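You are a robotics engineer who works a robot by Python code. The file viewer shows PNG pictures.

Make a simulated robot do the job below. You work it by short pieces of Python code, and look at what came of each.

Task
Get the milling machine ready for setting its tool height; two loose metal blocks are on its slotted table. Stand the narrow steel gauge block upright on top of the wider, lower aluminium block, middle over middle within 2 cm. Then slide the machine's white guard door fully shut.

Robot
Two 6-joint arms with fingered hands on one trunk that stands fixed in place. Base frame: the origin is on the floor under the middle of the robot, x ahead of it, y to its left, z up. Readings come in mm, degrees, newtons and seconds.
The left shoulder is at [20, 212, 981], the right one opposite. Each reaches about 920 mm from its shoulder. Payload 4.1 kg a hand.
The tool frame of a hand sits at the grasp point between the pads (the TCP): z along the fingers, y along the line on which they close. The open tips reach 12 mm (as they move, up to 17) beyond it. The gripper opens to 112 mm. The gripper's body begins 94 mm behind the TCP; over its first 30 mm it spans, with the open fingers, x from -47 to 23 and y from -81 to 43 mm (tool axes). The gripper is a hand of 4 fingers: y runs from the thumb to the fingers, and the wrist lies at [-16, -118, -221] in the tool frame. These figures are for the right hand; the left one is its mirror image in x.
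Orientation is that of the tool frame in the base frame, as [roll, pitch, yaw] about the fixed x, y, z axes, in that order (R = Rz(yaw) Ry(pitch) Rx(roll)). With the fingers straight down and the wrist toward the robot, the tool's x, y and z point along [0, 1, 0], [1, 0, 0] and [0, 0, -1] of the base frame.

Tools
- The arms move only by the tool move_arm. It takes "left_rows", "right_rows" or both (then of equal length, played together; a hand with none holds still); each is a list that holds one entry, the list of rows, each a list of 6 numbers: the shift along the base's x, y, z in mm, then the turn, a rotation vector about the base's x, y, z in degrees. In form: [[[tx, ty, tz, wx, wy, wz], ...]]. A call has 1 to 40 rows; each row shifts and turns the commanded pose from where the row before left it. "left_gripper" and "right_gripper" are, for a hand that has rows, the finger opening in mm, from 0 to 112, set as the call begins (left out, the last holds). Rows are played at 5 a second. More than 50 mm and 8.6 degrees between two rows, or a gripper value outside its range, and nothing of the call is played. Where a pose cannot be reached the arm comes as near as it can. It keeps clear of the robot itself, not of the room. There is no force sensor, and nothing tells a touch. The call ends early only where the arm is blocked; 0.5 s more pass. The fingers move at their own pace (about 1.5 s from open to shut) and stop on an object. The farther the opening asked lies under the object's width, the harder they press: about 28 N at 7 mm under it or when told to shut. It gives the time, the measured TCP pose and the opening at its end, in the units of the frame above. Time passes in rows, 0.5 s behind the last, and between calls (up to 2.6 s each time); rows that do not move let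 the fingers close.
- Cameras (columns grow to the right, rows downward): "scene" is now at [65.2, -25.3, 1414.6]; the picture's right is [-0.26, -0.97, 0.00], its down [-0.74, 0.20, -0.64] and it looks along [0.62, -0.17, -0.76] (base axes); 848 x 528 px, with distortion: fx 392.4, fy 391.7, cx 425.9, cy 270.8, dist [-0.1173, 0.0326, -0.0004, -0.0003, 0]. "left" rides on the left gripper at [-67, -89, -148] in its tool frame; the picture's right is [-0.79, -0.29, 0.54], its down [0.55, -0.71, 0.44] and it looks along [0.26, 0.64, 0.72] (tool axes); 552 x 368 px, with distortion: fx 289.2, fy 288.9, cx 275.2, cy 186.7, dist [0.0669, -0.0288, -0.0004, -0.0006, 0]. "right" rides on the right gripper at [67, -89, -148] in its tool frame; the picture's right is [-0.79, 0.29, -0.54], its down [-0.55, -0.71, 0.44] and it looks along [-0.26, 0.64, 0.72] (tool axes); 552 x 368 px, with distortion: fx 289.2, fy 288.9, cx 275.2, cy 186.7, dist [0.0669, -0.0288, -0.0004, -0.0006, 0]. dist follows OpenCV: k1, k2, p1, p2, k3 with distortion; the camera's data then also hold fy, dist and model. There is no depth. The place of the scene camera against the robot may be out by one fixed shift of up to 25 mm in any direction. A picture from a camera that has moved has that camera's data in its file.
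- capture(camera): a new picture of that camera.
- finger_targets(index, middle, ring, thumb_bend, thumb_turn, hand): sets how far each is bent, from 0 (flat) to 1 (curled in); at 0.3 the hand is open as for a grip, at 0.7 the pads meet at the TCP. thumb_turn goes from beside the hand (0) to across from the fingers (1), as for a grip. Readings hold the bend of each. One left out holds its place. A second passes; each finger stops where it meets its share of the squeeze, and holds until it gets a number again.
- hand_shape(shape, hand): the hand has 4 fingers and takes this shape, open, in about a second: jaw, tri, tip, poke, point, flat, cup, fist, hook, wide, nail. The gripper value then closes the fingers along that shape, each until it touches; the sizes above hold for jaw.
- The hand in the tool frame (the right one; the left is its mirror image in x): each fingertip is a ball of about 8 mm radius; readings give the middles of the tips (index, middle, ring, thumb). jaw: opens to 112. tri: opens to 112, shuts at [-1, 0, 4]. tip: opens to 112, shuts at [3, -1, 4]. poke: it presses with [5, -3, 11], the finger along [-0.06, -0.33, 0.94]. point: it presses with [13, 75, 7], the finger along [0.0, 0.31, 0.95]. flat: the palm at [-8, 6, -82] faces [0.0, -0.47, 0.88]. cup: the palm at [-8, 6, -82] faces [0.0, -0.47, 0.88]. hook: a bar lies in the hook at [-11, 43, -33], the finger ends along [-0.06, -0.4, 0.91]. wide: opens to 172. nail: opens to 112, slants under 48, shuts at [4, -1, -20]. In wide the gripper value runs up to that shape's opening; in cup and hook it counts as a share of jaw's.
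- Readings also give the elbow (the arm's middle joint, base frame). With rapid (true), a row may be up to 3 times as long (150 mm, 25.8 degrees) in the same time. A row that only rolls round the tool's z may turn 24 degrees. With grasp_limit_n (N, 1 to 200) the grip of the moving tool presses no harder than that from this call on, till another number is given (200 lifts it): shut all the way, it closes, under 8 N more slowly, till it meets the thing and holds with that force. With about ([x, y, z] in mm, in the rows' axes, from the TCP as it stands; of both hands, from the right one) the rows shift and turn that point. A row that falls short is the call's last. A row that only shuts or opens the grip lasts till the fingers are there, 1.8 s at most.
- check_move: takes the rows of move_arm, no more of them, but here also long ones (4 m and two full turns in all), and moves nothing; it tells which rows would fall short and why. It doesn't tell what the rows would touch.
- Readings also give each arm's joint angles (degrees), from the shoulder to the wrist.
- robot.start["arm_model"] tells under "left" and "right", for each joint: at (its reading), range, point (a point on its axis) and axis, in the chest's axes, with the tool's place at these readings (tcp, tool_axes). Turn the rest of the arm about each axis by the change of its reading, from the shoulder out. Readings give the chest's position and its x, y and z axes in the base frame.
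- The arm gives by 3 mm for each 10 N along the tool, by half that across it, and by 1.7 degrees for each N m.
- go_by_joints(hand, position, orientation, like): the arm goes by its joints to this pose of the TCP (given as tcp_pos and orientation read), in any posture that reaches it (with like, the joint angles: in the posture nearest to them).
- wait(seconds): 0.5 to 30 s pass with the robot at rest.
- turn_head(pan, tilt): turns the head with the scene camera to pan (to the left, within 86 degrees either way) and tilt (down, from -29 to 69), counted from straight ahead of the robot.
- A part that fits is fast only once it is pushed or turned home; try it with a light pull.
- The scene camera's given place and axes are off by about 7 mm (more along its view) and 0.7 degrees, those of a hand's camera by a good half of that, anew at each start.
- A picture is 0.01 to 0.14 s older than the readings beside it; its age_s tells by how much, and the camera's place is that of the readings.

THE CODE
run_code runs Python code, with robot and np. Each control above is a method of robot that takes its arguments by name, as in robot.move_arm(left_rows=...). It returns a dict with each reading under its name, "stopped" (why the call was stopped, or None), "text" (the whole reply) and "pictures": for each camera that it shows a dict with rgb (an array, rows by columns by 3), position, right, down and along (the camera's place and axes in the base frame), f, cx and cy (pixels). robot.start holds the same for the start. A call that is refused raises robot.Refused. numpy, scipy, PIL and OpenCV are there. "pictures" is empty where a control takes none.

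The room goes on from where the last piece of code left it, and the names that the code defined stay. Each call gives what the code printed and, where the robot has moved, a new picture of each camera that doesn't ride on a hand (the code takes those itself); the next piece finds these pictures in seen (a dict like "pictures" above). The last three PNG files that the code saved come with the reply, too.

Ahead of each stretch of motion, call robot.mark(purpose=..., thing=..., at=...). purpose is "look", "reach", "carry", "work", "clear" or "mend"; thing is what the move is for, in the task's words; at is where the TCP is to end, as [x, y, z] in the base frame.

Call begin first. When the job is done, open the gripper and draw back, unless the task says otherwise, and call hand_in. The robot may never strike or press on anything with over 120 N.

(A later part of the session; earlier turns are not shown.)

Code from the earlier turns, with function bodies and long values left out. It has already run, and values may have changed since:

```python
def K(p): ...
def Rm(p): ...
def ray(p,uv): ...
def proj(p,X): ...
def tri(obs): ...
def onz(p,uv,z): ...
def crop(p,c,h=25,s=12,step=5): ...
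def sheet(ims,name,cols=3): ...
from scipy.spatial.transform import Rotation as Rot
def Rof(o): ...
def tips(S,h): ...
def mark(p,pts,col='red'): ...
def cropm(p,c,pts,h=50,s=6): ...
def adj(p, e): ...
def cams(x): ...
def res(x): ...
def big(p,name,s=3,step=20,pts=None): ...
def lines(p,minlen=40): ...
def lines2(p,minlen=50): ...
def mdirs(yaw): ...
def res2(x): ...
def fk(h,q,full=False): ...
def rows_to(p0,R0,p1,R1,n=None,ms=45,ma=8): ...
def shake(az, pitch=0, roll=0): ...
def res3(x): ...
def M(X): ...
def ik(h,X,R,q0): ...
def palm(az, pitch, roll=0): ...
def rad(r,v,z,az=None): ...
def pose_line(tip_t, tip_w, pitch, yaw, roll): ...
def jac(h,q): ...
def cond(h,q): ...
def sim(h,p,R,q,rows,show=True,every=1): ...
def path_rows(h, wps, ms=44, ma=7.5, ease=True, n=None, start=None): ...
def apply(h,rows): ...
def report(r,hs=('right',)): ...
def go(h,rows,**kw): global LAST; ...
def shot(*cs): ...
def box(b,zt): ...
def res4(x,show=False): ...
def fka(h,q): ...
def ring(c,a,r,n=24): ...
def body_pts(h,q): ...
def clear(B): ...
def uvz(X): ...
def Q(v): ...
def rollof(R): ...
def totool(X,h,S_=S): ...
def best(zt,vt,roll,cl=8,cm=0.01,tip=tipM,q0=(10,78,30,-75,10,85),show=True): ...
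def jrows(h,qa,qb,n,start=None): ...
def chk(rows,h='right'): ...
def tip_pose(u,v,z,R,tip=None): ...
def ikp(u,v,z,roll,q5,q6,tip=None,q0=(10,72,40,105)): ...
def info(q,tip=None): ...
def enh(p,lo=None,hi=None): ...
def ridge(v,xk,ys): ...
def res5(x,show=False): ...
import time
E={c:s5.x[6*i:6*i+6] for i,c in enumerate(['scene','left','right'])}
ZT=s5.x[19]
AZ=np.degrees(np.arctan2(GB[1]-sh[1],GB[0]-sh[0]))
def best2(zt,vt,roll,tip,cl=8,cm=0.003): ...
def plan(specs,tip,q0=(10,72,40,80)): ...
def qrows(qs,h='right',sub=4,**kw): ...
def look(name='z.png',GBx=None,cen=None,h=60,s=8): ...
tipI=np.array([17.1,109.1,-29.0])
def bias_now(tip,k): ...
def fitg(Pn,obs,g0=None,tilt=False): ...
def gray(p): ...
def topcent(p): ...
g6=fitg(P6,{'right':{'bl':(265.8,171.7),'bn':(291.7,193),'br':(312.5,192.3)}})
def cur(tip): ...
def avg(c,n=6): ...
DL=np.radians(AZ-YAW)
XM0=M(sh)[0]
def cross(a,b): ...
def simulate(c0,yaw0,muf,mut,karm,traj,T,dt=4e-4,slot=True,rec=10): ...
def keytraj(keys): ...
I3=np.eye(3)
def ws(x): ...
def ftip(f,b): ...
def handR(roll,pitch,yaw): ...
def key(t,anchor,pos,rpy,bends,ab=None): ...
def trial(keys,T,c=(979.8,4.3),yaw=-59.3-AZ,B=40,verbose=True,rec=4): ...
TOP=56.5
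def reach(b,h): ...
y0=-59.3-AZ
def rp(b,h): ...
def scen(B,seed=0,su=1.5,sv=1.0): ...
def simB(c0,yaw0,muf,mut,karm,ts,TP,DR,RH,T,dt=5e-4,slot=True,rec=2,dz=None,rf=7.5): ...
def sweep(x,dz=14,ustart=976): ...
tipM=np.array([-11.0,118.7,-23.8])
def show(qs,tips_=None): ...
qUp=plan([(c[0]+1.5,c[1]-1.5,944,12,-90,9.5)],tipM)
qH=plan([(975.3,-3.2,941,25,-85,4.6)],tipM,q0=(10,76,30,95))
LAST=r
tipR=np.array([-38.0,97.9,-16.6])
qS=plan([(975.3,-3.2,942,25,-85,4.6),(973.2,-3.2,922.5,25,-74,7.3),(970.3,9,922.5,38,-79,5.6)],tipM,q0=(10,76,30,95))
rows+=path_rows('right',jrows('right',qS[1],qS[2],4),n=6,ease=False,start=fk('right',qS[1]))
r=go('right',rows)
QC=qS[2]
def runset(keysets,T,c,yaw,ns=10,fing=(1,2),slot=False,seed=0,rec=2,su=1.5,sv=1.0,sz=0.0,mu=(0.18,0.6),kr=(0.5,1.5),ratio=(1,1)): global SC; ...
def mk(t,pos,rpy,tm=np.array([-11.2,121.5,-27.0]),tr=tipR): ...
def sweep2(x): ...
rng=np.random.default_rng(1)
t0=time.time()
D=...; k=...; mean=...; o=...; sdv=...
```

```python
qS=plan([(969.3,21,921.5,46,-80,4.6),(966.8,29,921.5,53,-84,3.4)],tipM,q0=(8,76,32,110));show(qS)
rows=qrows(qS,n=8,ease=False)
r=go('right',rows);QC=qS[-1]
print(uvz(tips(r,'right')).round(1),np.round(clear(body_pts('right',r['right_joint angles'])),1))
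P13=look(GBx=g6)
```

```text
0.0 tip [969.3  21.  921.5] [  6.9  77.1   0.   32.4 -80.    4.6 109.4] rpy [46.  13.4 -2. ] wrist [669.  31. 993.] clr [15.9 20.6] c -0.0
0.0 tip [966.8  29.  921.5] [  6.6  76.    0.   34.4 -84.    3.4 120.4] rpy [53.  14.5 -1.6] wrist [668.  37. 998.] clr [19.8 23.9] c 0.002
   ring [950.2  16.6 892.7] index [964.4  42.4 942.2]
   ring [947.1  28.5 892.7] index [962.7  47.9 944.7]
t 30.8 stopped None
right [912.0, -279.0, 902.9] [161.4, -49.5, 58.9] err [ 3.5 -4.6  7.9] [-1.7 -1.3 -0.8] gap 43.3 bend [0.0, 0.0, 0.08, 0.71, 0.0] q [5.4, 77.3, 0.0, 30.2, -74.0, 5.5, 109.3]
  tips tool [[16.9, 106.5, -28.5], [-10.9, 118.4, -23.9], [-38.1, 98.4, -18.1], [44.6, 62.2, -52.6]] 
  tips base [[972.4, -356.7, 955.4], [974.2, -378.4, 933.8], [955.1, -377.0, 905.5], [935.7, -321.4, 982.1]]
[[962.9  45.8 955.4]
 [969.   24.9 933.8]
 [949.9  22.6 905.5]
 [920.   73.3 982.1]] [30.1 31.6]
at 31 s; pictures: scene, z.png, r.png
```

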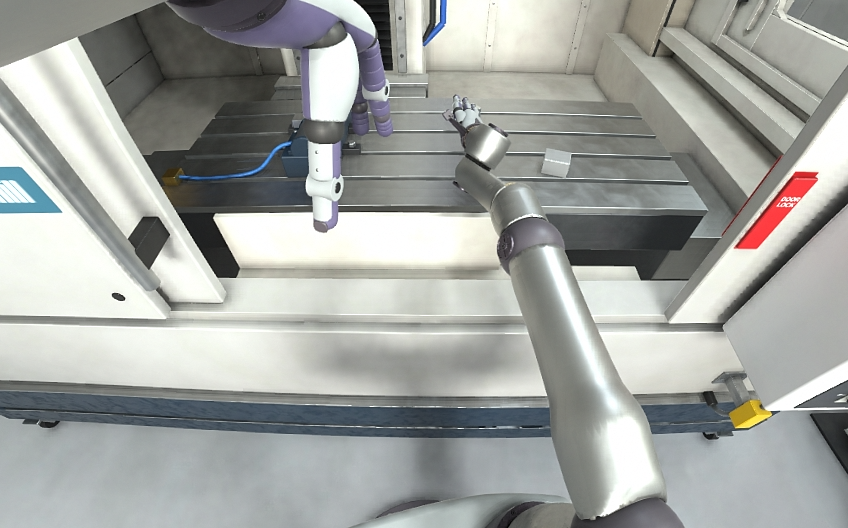

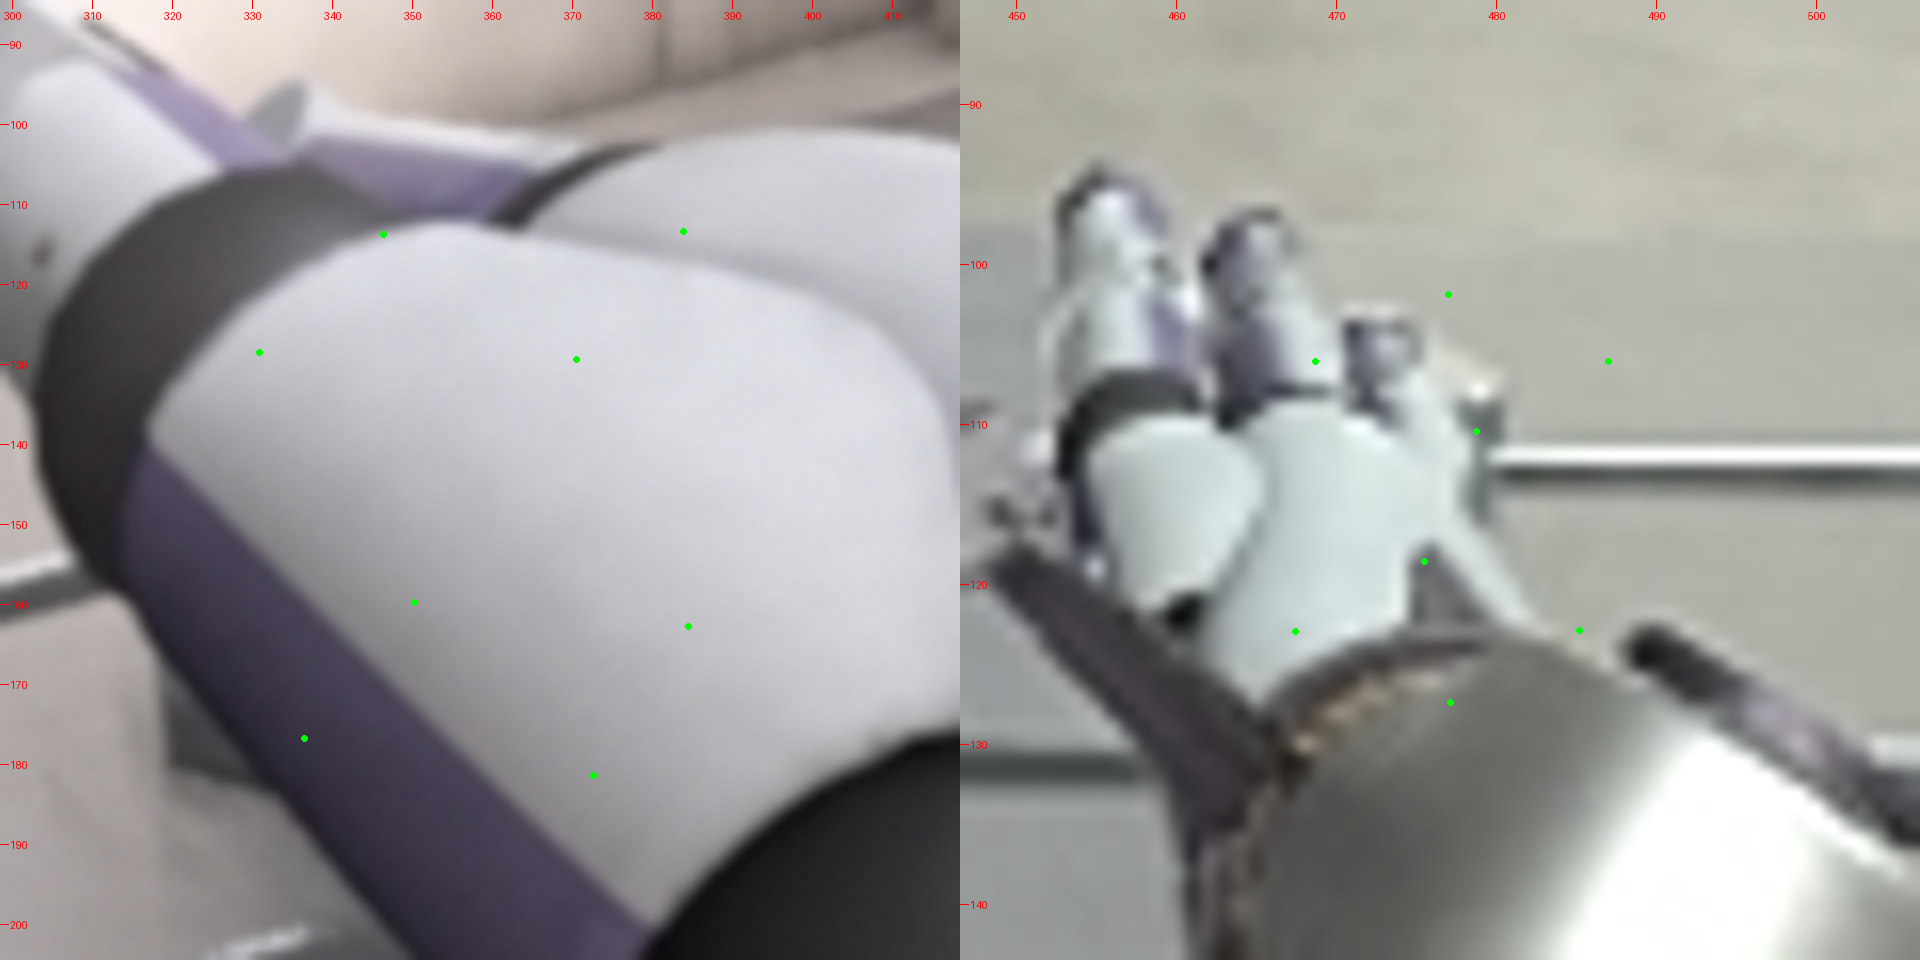

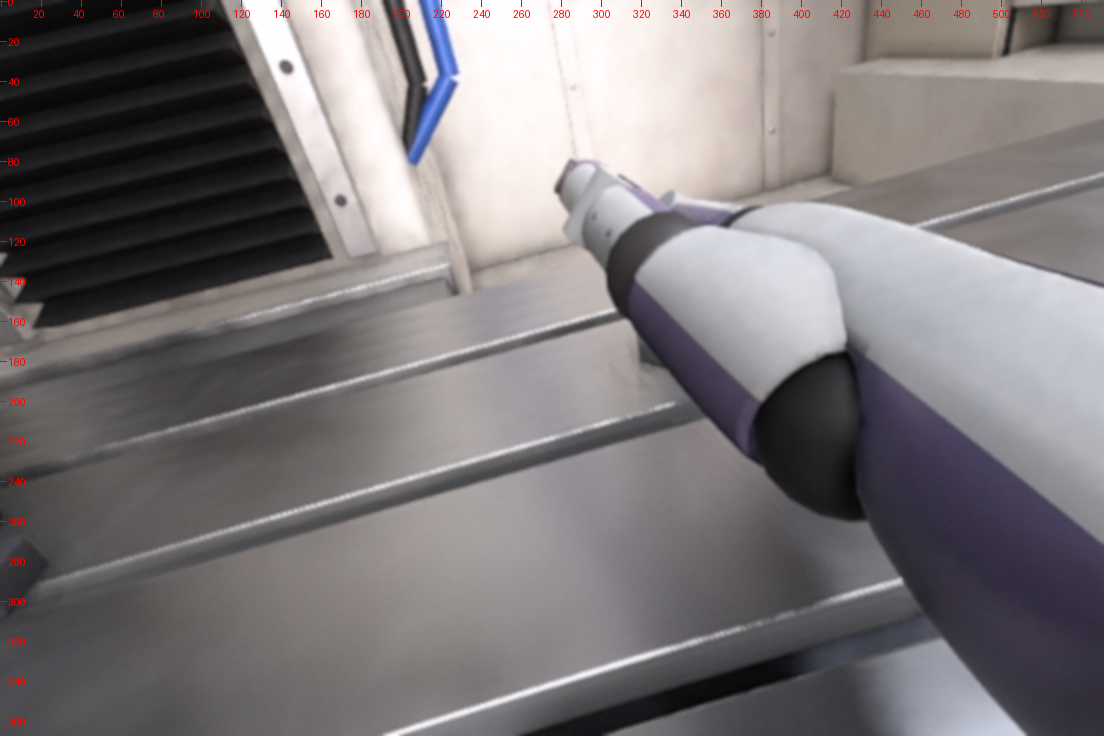

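```python
g13=fitg(P13,{'right':{'bl':(319.7,180.3)},'scene':{'tr':(480.2,107.7)}},g6)
c13=adj(P13['right'],E['right']);print(uvz(onz(c13,(319.7,180.3),ZT)),uvz(onz(c13,(333,183.7),ZT)),M(onz(c13,(300,208.5),ZT)))
pl_=avg('left');ps_=avg('scene');Bp=np.array(list(box(g13,ZT).values()))
sheet([cropm(enh(P13['right'],40,200),(325,185),proj(c13,Bp),25,16),cropm(ps_,(475,110),proj(adj(ps_,E['scene']),Bp),25,16),cropm(pl_,(280,58),proj(adj(pl_,E['left']),Bp),25,16)],'z.png',3)
```

```text
fit [ 981.3 -383.1  -74.4] uv [976.8  21.7] mach [1047.7 -109.6] res [-0.2  0.   0.5  0.2]
    {'tn': [953.5, 29.5, 932.2], 'tl': [984.3, 45.1, 932.2], 'tr': [969.4, -1.7, 932.2], 'tf': [1000.2, 14.0, 932.2]}
[984.22360657  45.05965244 882.5       ] [971.40579699  36.77087945 882.5       ] [1017.3  -56.6  882.5]
at 31 s; pictures: none, as the robot has not moved
```

View /workdir/runs/start0/z.png

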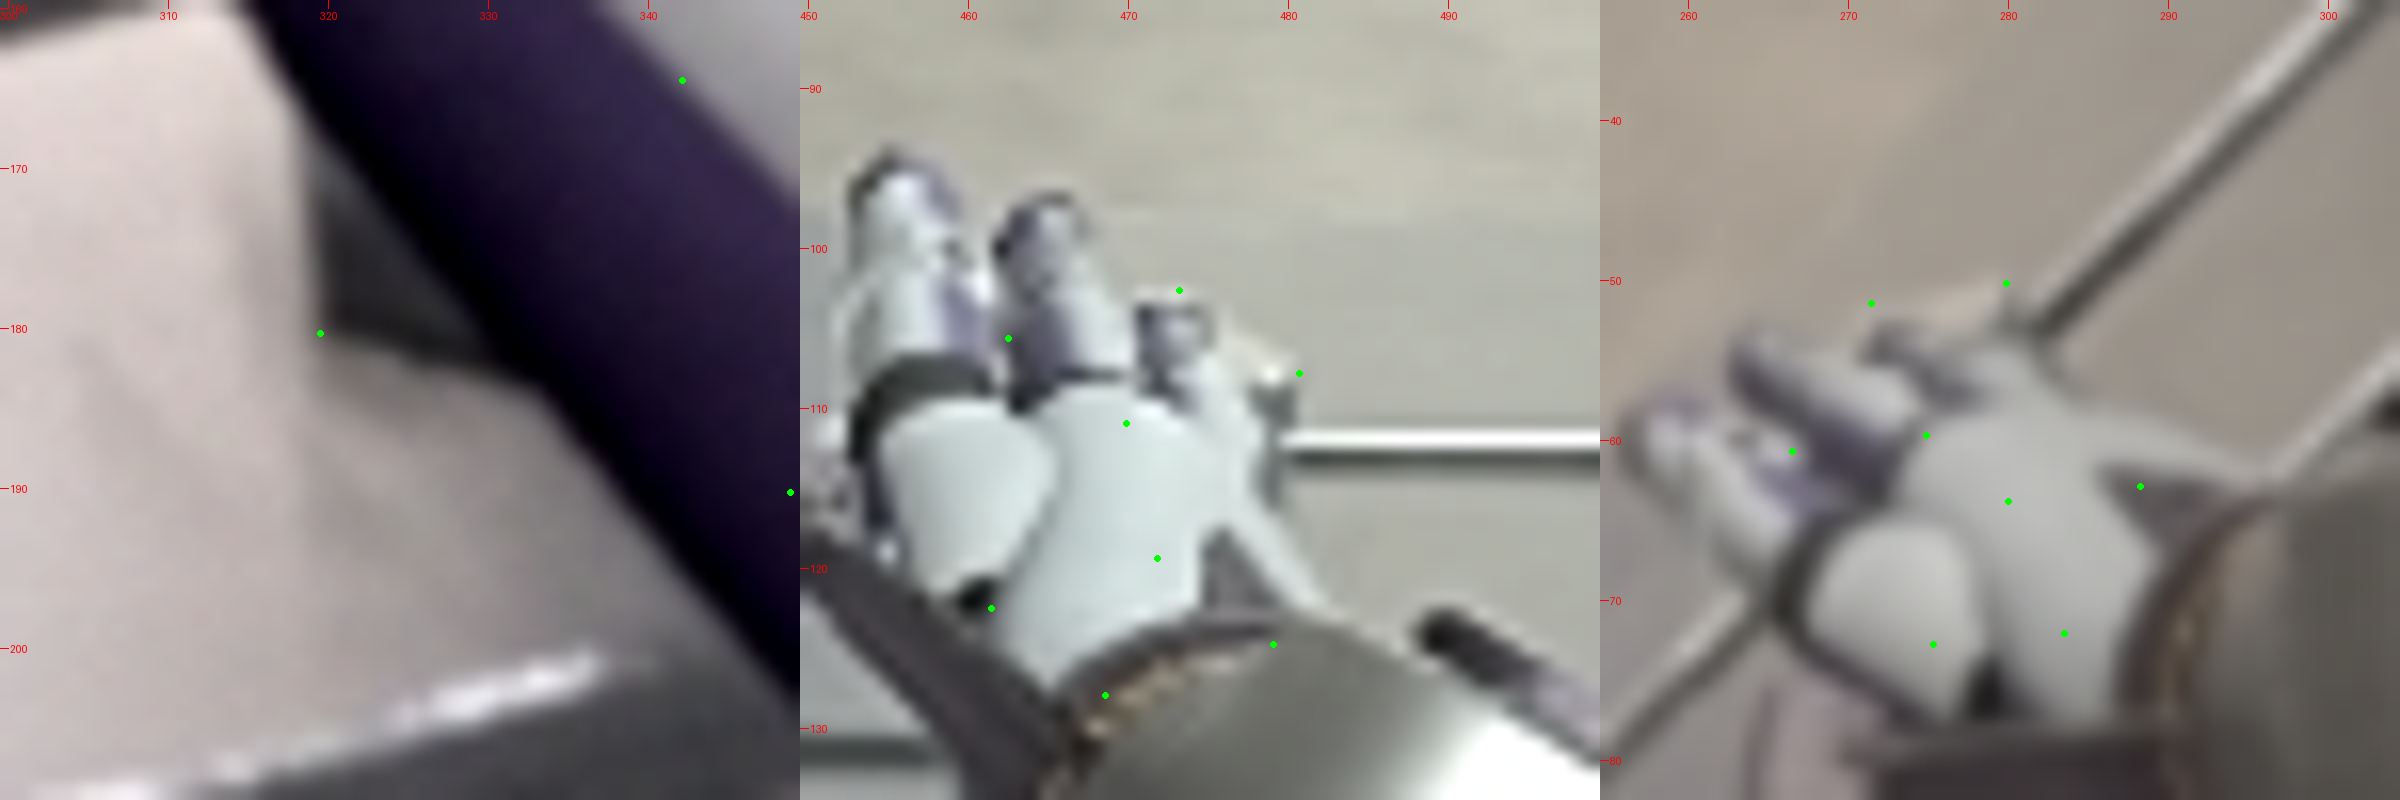

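```python
def simB(c0,yaw0,muf,mut,karm,ts,TP,DR,RH,T,dt=5e-4,slot=True,rec=2,rf=7.5,rho=0.,rhof=0.):
    B=len(c0);hs=np.array([17.5,17.25,24.5]);m=0.47e-3;I=m*np.array([hs[1]**2+hs[2]**2,hs[0]**2+hs[2]**2,hs[0]**2+hs[1]**2])/3
    p=np.c_[c0,np.full(B,24.5-0.08)];R=Rot.from_euler('z',np.array(yaw0).reshape(-1,1),degrees=True).as_matrix();v=np.zeros((B,3));w=np.zeros((B,3));d=np.zeros((B,3));dd=np.zeros((B,3))
    cor=np.array([[-1,-1,-1],[1,-1,-1],[1,1,-1],[-1,1,-1]])*hs;F=TP.shape[2];NT=12 if slot else 4;NC=NT+F
    st=np.zeros((B,NC,3));sp=np.zeros((B,NC));mu=np.c_[np.tile(mut[:,None],(1,NT)),np.tile(muf[:,None],(1,F))];kn=np.r_[np.full(NT,15.),np.full(F,8.)]
    RHO=np.c_[np.tile((rho*np.ones(B))[:,None],(1,NT)),np.tile((rhof*np.ones(B))[:,None],(1,F))]
    ex=np.array([np.cos(DL),-np.sin(DL),0]);ss=np.array([0,1,2,3,4.5,6,8,11,15,20,26,33.]);Ka=np.c_[np.full(B,6.),karm,karm];n=int(T/dt);bi=np.arange(B)[:,None];fi=np.arange(F)[None]
    OM=[Rot.from_matrix(RH[:,i+1]@RH[:,i].transpose(0,2,1)).as_rotvec()/(ts[i+1]-ts[i]) for i in range(len(ts)-1)];out=[];mt=np.zeros(B)
    for it in range(n+1):
        t=it*dt;i=min(np.searchsorted(ts,t,'right')-1,len(ts)-2);s=min((t-ts[i])/(ts[i+1]-ts[i]),1);mv=t<ts[-1]
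        tp=TP[:,i]+(TP[:,i+1]-TP[:,i])*s+d[:,None];dr=DR[:,i]+(DR[:,i+1]-DR[:,i])*s;tv=(TP[:,i+1]-TP[:,i])/(ts[i+1]-ts[i])*mv;om=OM[i]*mv
        Rt=R.transpose(0,2,1);Cw=p[:,None]+cor@Rt
        P_=np.zeros((B,NC,3));N_=np.zeros((B,NC,3));D_=np.zeros((B,NC));VO=np.zeros((B,NC,3));P_[:,:4]=Cw;N_[:,:NT,2]=1;D_[:,:4]=-Cw[...,2]
        if slot:
            xm=Cw@ex+XM0;D_[:,:4]=np.where((xm>999)&(xm<1014.2),-1,D_[:,:4]);wall=(xm<=999)&(999-xm<-Cw[...,2]-0.6)
            D_[:,:4]=np.where(wall,999-xm,D_[:,:4]);N_[:,:4][wall]=ex;b=Cw[:,[1,2,3,0]];xb=xm[:,[1,2,3,0]]
            for k,xe in enumerate((1014.2,999)):
                s_=(xe-xm)/(xb-xm+1e-9);pt=Cw+s_[...,None]*(b-Cw);P_[:,4+4*k:8+4*k]=pt;D_[:,4+4*k:8+4*k]=np.where((s_>0)&(s_<1),-pt[...,2],-1)
        l0=(tp-p[:,None])@R;ld=dr@R;lo=l0[:,:,None]-ld[:,:,None]*ss[:,None];cl=np.clip(lo,-hs,hs);df=cl-lo;ds=np.sqrt((df*df).sum(-1))+1e-9;k=ds.argmin(2)
        cl=cl[bi,fi,k];df=df[bi,fi,k];ds=ds[bi,fi,k];P_[:,NT:]=p[:,None]+cl@Rt;N_[:,NT:]=(df/ds[...,None])@Rt;D_[:,NT:]=rf-ds
        VO[:,NT:]=tv+cross(np.broadcast_to(om[:,None],(B,F,3)),P_[:,NT:]-tp)+dd[:,None]
        r=P_-p[:,None];vr=v[:,None]+cross(np.broadcast_to(w[:,None],r.shape),r)-VO;vn=(vr*N_).sum(-1);ws_=(N_*w[:,None]).sum(-1);ws_[:,NT:]-=(N_[:,NT:]*om[:,None]).sum(-1);ws_*=RHO
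        fn=np.where(D_>0,np.maximum(kn*D_-0.025*vn,0),0);vt=vr-vn[...,None]*N_
        st=st-(st*N_).sum(-1)[...,None]*N_-vt*dt*kn[None,:,None];sp=sp-ws_*dt*kn;ft=st-0.012*vt;fs=sp-0.012*ws_;mg=np.sqrt((ft*ft).sum(-1)+fs*fs)+1e-9;sc=np.minimum(1,mu*fn/mg);ft=ft*sc[...,None];fs=fs*sc;st=np.where((sc<1)[...,None],ft,st);sp=np.where(sc<1,fs,sp)
        f=fn[...,None]*N_+ft;Ft=f.sum(1);Ft[:,2]-=m*9810;Mo=(cross(r,f)+(fs*RHO)[...,None]*N_).sum(1)
        v+=Ft/m*dt;w+=(((Mo[:,None]@R)/I)@Rt)[:,0]*dt;w*=0.999;p+=v*dt;R=Rot.from_rotvec(w*dt).as_matrix()@R
        dd=(-f[:,NT:].sum(1)-Ka*d)/(Ka*0.06);d+=dd*dt;tl=np.degrees(np.arccos(np.clip(R[:,2,2],-1,1)));mt=np.maximum(mt,tl)
        if it%(n//rec)==0: out.append(np.c_[p[:,:2],np.degrees(np.arctan2(R[:,1,0],R[:,0,0])),mt,d,fn[:,NT:],l0[:,0,:2]])
    return np.array(out)
def pack(ks,fing,B): return np.array([k[0] for k in ks]),np.tile(np.array([np.array(k[1])[list(fing)] for k in ks]),(B,1,1,1)),np.tile(np.array([np.array(k[2])[list(fing)] for k in ks]),(B,1,1,1)),np.tile(np.array([k[3] for k in ks]),(B,1,1,1))
rng=np.random.default_rng(2);B=900
du=rng.normal(0,2,B);dv=rng.normal(0,1.2,B);mu=rng.uniform(0.12,0.6,B);ka=rng.uniform(0.5,2.5,B);rho=rng.uniform(0,35,B);rhof=rng.uniform(0,20,B);mt_=mu*np.where(rng.random(B)<.6,1,rng.uniform(0.9,2,B))
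dr1=np.array([[.95,-.05,-.3]]);t0=time.time()
o1=simB(np.c_[977.5+du,0.7+dv],np.full(B,-53.9-AZ),mu,mt_,ka,*pack([(0,[[954,-19,21.5]],dr1,I3),(0.7,[[954.3,-2.7,21.5]],dr1,I3)],(0,),B),0.8,slot=False,rho=rho,rhof=rhof);D1=o1[-1]-o1[0]
tm0=np.array([-11.0,118.7,-23.8])
ks=[mk(0,[975.5,-2,TOP+1],(25,10.3,-2),tm0),mk(0.15,[975.3,-2,TOP-12.5],(25,10.3,-2),tm0),mk(0.55,[972.5,10.2,TOP-12.5],(37,11.5,-2),tm0),mk(0.9,[971.4,22.2,TOP-13],(45,12.2,-2),tm0),mk(1.2,[969,30.2,TOP-13],(52,13,-2),tm0)]
o2=simB(np.c_[979.8+du,4.3+dv],np.full(B,y0),mu,mt_,ka,*pack(ks,(1,2),B),1.3,slot=False,rho=rho,rhof=rhof);D2=o2[-1]-o2[0]
chi=((D1[:,0]-2.4)/0.9)**2+((D1[:,1]-4.0)/0.7)**2+((D1[:,2]+6)/1.4)**2+((D2[:,0]+3.3)/1.6)**2+((D2[:,1]-17.4)/1.5)**2+((D2[:,2]+14)/3.5)**2+((o2[-1][:,5]+5.3)/1.5)**2
wt=np.exp(-0.5*(chi-chi.min())/1.5);wt/=wt.sum();print(time.time()-t0,chi.min(),1/(wt**2).sum())
for n_,x in dict(du=du,dv=dv,mu=mu,mut=mt_,ka=ka,rho=rho,rhof=rhof).items(): print(n_,ws(x))
print(np.c_[chi,du,dv,mu,mt_,ka,rho,rhof,D1[:,:3],D2[:,:3],o2[-1][:,5]][np.argsort(chi)[:10]].round(2))
```

```text
34.496519565582275 3.3048218034120644 102.44580699897662
du (np.float64(0.65), np.float64(1.09))
dv (np.float64(0.3), np.float64(1.11))
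mu (np.float64(0.37), np.float64(0.11))
mut (np.float64(0.39), np.float64(0.12))
ka (np.float64(1.44), np.float64(0.5))
rho (np.float64(14.71), np.float64(6.66))
rhof (np.float64(7.72), np.float64(5.08))
[[  3.3    2.3   -1.4    0.32   0.32   1.    11.51   9.53   1.06   3.83  -6.82  -2.45  16.8  -14.93  -4.65]
 [  3.99   0.44  -1.44   0.31   0.31   0.65  15.7    0.73   1.68   4.76  -6.71  -1.72  17.54 -17.37  -5.29]
 [  4.5   -0.69   1.55   0.51   0.51   1.92  15.27   0.17   0.77   4.64  -6.55  -3.35  17.39 -14.95  -5.86]
 [  4.54   1.58   0.21   0.31   0.31   1.13   9.4    8.35   0.96   3.47  -6.39  -2.35  16.65 -15.77  -4.26]
 [  4.66  -0.13  -0.77   0.28   0.28   0.7   14.58   4.24   1.94   4.77  -6.75  -0.98  18.03 -16.24  -4.6 ]
 [  4.9    0.57   1.03   0.35   0.35   1.88  13.09   3.14   1.05   3.93  -6.2   -3.4   19.41 -15.6   -4.13]
 [  4.94  -0.46   1.68   0.42   0.51   2.19  15.     7.96   0.78   4.39  -6.31  -2.6   16.13 -11.71  -5.54]
 [  4.99   0.69   1.6    0.37   0.37   1.62  15.81   5.54   0.9    3.52  -5.02  -2.92  18.73 -12.38  -4.61]
 [  5.15   1.19   0.41   0.28   0.28   1.9   12.8    6.59   1.36   3.74  -6.02  -2.52  19.28 -13.78  -3.25]
 [  5.42   0.15   1.84   0.45   0.45   1.16  16.08   1.84   0.61   3.58  -5.02  -3.36  17.3  -15.56  -6.25]]
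at 31 s; pictures: none, as the robot has not moved
```

```python
ii=np.random.default_rng(0).choice(B,400,p=wt);POST=np.c_[mu,mt_,ka,rho,rhof][ii]
def runset(keysets,T,c,yaw,ns=10,fing=(1,2),slot=True,seed=0,rec=2,su=1.5,sv=1.0,sz=1.0,sy=2.5):
    rng=np.random.default_rng(seed);du=rng.normal(0,su,ns);dv=rng.normal(0,sv,ns);dzz=rng.normal(0,sz,ns);dy=rng.normal(0,sy,ns);pp=POST[rng.choice(len(POST),ns)];n=len(keysets)
    ts=np.array([k[0] for k in keysets[0]]);TP=np.array([[np.array(k[1])[list(fing)] for k in ks] for ks in keysets]);DR=np.array([[np.array(k[2])[list(fing)] for k in ks] for ks in keysets]);RH=np.array([[k[3] for k in ks] for ks in keysets])
    rep=lambda a:np.repeat(a,ns,0);til=lambda a:np.tile(a,n)
    TP=rep(TP);TP[...,2]+=til(dzz)[:,None,None]
    o=simB(np.c_[c[0]+til(du),c[1]+til(dv)],yaw+til(dy),til(pp[:,0]),til(pp[:,1]),til(pp[:,2]),ts,TP,rep(DR),rep(RH),T,slot=slot,rec=rec,rho=til(pp[:,3]),rhof=til(pp[:,4]))
    global SC;SC=np.c_[du,dv,dzz,dy,pp[:,:3]]
    return o.reshape(len(o),n,ns,-1)
def pit(u,v=0,b=0): return 10.3+0.42*max(0,976-np.hypot(u,v))-190*b/306*57.3*0.9
def hook(x,b=0.0,roll=22,br=0.07):
    v0,dz,a1,l1,a2,l2,a3,l3=x;u0=np.sqrt((reach(b,53)+0.8)**2-v0**2);P_=[np.array([u0,v0])]
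    for a,l in ((a1,l1),(a2,l2),(a3,l3)): P_.append(P_[-1]+l*np.array([-np.sin(np.radians(a)),np.cos(np.radians(a))]))
    K_=lambda t,p,z:key(t,'m',[*p,z],(roll,pit(*p,b),-2+np.degrees(p[1]/970)),(0,b,br))
    return [K_(0,P_[0],TOP+1.5),K_(0.2,P_[0],TOP-dz),K_(0.6,P_[1],TOP-dz),K_(1.0,P_[2],TOP-dz),K_(1.4,P_[3],TOP-dz)]
def cem(fn,mean,sdv,c,yaw,T,cost,gens=5,n=30,ns=10,lo=None,hi=None,seed=1,**kw):
    rng=np.random.default_rng(seed);mean=np.array(mean,float);sdv=np.array(sdv,float);t0=time.time()
    for g in range(gens):
        Xs=mean+sdv*rng.normal(size=(n,len(mean)));Xs[0]=mean
        if lo is not None: Xs=np.clip(Xs,lo,hi)
        o=runset([fn(x) for x in Xs],T,c,yaw,ns=ns,seed=7,**kw);J=cost(o);k=np.argsort(J)[:6];mean=Xs[k].mean(0);sdv=0.7*Xs[k].std(0)+0.35*sdv
        D=o[-1]-o[0];print(g,round(time.time()-t0),J[0].round(1),J[k[0]].round(1),Xs[k[0]].round(1),D[k[0],:,:4].mean(0).round(1),D[k[0],:,0].max().round(1),D[k[0],:,3].max().round(1))
    return mean,Xs[k[0]]
def cost1(o):
    r=np.hypot(o[-1][...,0],o[-1][...,1])-np.hypot(o[0][...,0],o[0][...,1]);return 0.7*r.mean(1)+0.3*r.max(1)+0.5*np.maximum(o[-1][...,3]-5,0).max(1)
y13=-74.4-AZ
m_,b_=cem(hook,[-3,6,50,12,45,12,35,12],[1.5,2.5,12,4,12,4,12,4],(977.2,21.7),y13,1.5,cost1,gens=6,fing=(1,),lo=[-9,1,0,0,0,0,0,0],hi=[3,14,90,30,90,30,90,30])
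```

```text
0 11 -7.1 -12.3 [-4.2  7.9 53.  15.6 40.9  6.1 33.7 10.2] [-15.5  17.9 -16.7   2.7] -8.8 6.2
1 24 -14.2 -14.2 [-3.8  6.9 53.2 12.5 37.9 10.1 35.3 10.9] [-16.4  19.7 -15.7   2.6] -13.3 6.2
2 36 -14.8 -14.8 [-3.7  8.6 49.3 13.1 36.6 12.2 35.4 10.1] [-17.6  21.8 -14.4   3. ] -14.1 7.0
3 46 -13.1 -14.9 [-3.5  9.9 44.8 16.7 38.5 16.7 42.5  5.5] [-19.6  24.1 -15.8   4.5] -16.0 10.6
4 57 -14.8 -14.9 [-3.9  8.  43.7 15.1 35.6  9.3 38.9 10.7] [-17.3  22.2 -14.3   2.6] -14.2 6.4
5 68 -14.7 -15.0 [-3.7  9.2 44.6 16.1 40.9 10.8 39.8  9.4] [-18.5  21.9 -15.    3.7] -15.1 8.4
at 31 s; pictures: none, as the robot has not moved
```

```python
import inspect,time
Pn=look(GBx=g13)
big(Pn['scene'],'s.png',2)
print(LAST['text'])
```

```text
time_s: 30.8
left_tcp_pos: [319.5, -23.6, 1248.6]
left_orientation: [-180.0, 0.0, 66.1]
left_finger_gap: 111.7
left_shape: jaw
left_bend: [0.3, 0.3, 0.3, 0.3, 0.97]
left_fingertips: [[-12.3, 63.6, 4.3], [10.8, 64.5, 4.1], [34.4, 64.3, 0.1], [0.5, -63.9, 1.3]]
left_joint angles: [-66.8, 9.1, 0.0, 87.2, -32.9, 74.6, 43.3]
left_elbow: [56.9, 253.5, 1351.0]
right_tcp_pos: [912.0, -279.0, 902.9]
right_orientation: [161.4, -49.5, 58.9]
right_finger_gap: 43.3
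right_shape: fingers
right_bend: [0.0, 0.0, 0.08, 0.71, 0.0]
right_fingertips: [[16.9, 106.5, -28.5], [-10.9, 118.4, -23.9], [-38.1, 98.4, -18.1], [44.6, 62.2, -52.6]]
right_joint angles: [5.4, 77.3, 0.0, 30.2, -74.0, 5.5, 109.3]
right_elbow: [389.7, -260.5, 1012.3]
right joints allow a turn about the tool's z of: [0.0, 0.0]
chest position: [-1.0, -0.0, 980.4]
chest axes: [[1.0, 0.0, 0.0003], [0.0, 1.0, 0.0], [-0.0003, 0.0, 1.0]]
head pan, tilt: [-14.9, 49.9]
at 31 s; pictures: z.png, r.png, s.png
```

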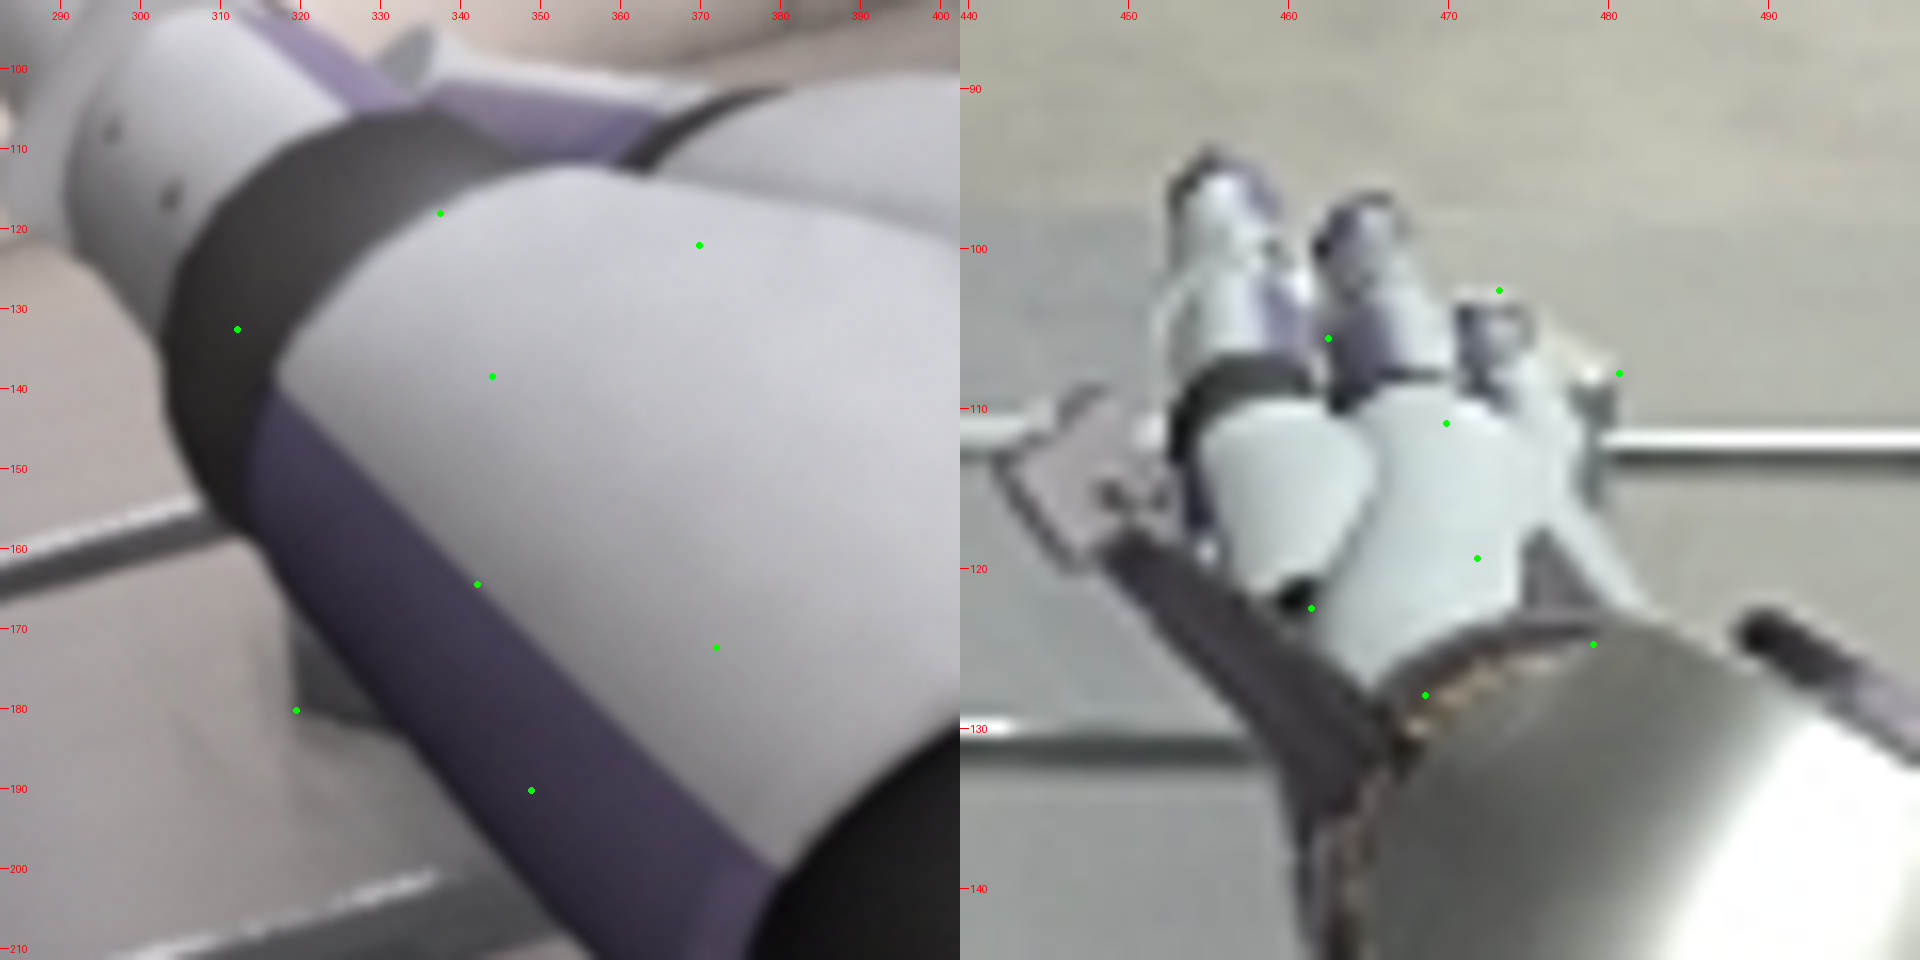

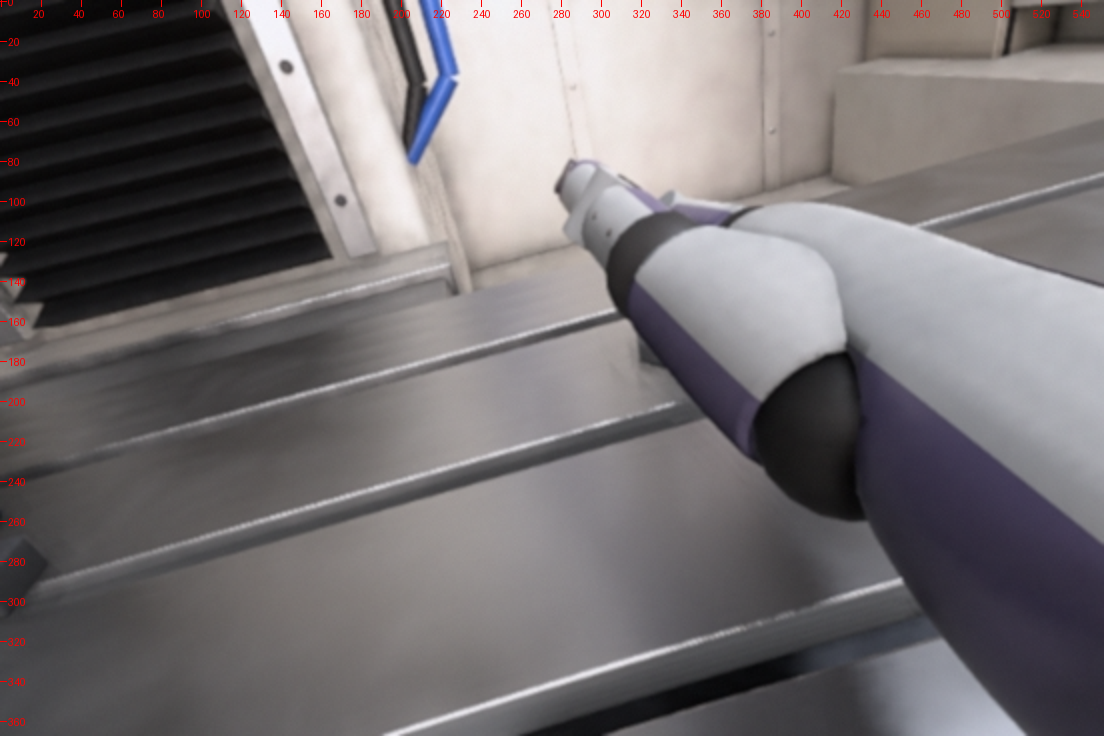

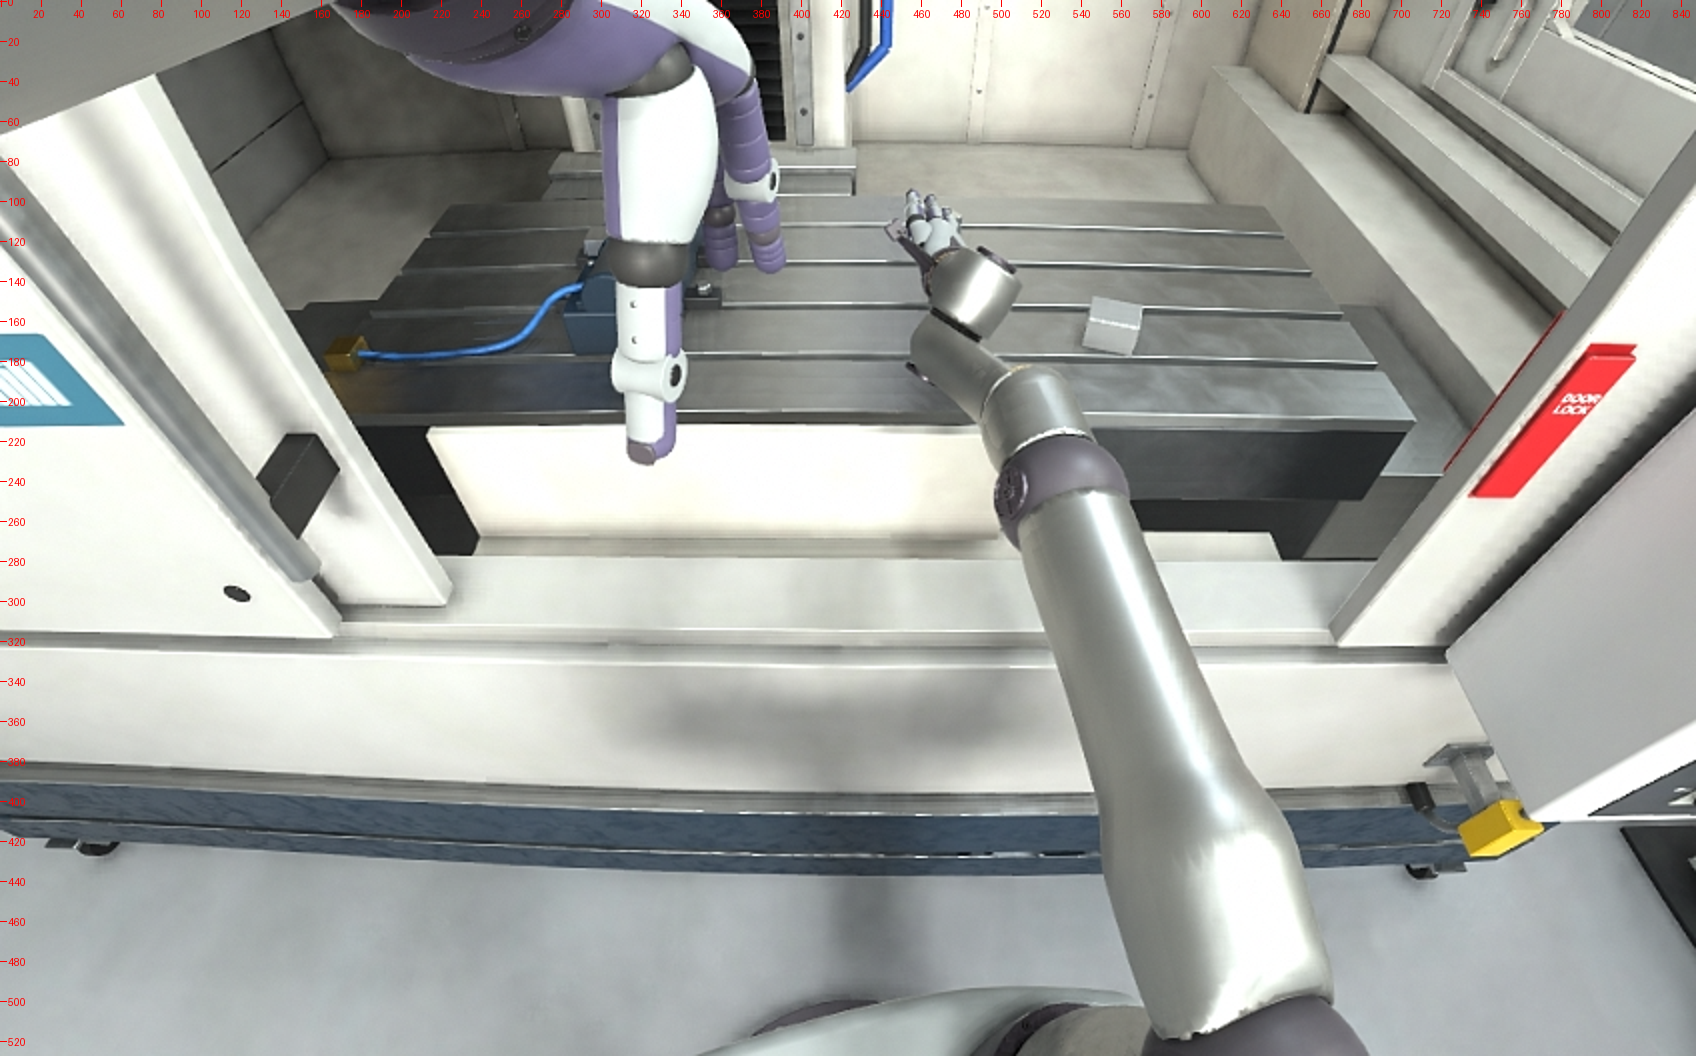

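```python
print(cur(tipM),QC)
qs=plan([(966,21,930,51,-84,3.4),(967,14,943,44,-85,3.6),(975.3,-3.5,942,22,-85,4.6)],tipM,q0=(10,76,30,105));show(qs)
rows=qrows(qs,ms=14,ma=7.5);print(len(rows),np.round(rows,1));print(chk(rows))
for q in qs: print(clear(body_pts('right',q)))
```

```text
[966.8  29.  921.5] [  6.62206017  75.95656481   0.          34.41804626 -84.           3.4        120.37406249]
0.0 tip [966.  21. 930.] [  7.   74.2   0.   36.3 -84.    3.4 118.3] rpy [51.  14.4 -1.6] wrist [ 667.   29. 1007.] clr [28.1 28.2] c 0.002
0.0 tip [967.  14. 943.] [  7.6  73.    0.   37.3 -85.    3.6 111.9] rpy [44.  13.3 -1.2] wrist [ 667.   20. 1014.] clr [34.5 32.9] c 0.004
0.0 tip [975.3  -3.5 942. ] [ 10.   77.2   0.   30.4 -85.    4.6  88.8] rpy [22.   9.3 -0.6] wrist [671.  -1. 992.] clr [12.  21.3] c 0.001
   ring [946.4  19.3 901.3] index [961.8  40.6 952.5]
   ring [948.    8.2 914.4] index [961.6  36.  963. ]
   ring [959.  -21.1 916.8] index [966.9  23.6 952.1]
8 [[ -2.   -5.5   3.4  -1.1   0.2   0.3]
 [ -3.5 -11.    3.3  -4.5   0.3   1.3]
 [ -2.  -10.9  -2.2  -5.4   0.2   1.5]
 [ -0.3 -10.   -6.9  -4.9   0.1   1.1]
 [ -0.6 -10.2  -6.7  -4.8   0.1   1.1]
 [ -0.8 -10.3  -6.5  -4.8   0.2   1.1]
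 [ -0.8  -7.8  -4.7  -3.6   0.2   0.8]
 [ -0.4  -3.7  -2.2  -1.7   0.1   0.4]]
every row is in reach
right fingertips at the last pose, as now bent (base frame): [[971.0, -377.0, 952.0], [975.0, -407.0, 943.0], [955.0, -421.0, 919.0], [930.0, -337.0, 960.0]]
(np.float64(28.125386012758668), np.float64(28.19311483461021))
(np.float64(34.48152710609759), np.float64(32.941768387913285))
(np.float64(11.984019566332677), np.float64(21.29051694918299))
at 31 s; pictures: scene
```

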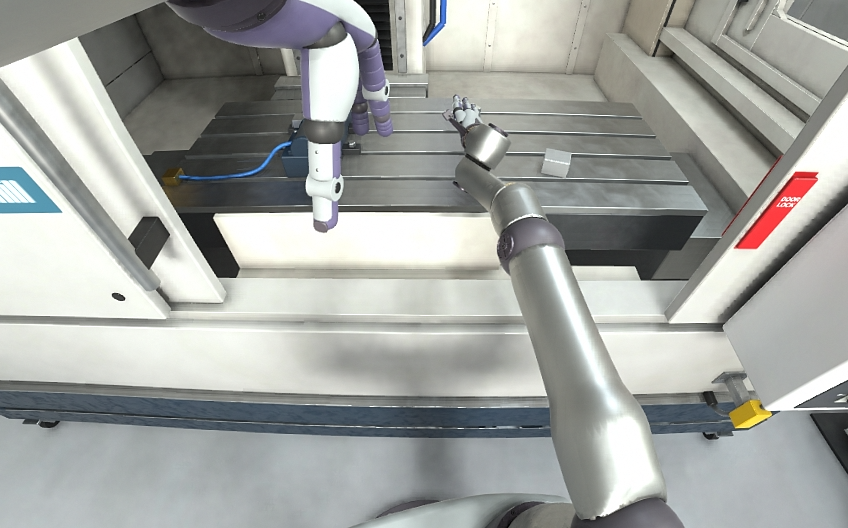

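```python
robot.mark(purpose='reach',thing='steel gauge block',at=[float(v) for v in fk('right',qs[-1])[0].round(0)])
r=go('right',rows);QC=qs[-1]
print(uvz(tips(r,'right')).round(1))
P14=look(GBx=g13)
```

```text
t 32.9 stopped None
right [897.9, -343.0, 872.7] [150.6, -21.1, 73.4] err [-0.3  0.6  0.2] [-0.4  0.1  0.1] gap 42.9 bend [0.0, 0.0, 0.08, 0.71, 0.0] q [10.1, 77.0, 0.0, 30.9, -87.2, 4.6, 90.7]
  tips tool [[16.9, 106.5, -28.5], [-10.8, 117.8, -23.5], [-38.3, 98.0, -16.9], [44.6, 62.2, -52.6]] 
  tips base [[970.0, -377.0, 950.7], [974.3, -405.7, 941.9], [955.1, -420.9, 917.5], [929.1, -337.6, 960.0]]
[[964.6  25.5 950.7]
 [974.4  -1.8 941.9]
 [958.6 -20.5 917.5]
 [916.7  56.1 960. ]]
at 33 s; pictures: scene, z.png, r.png
```

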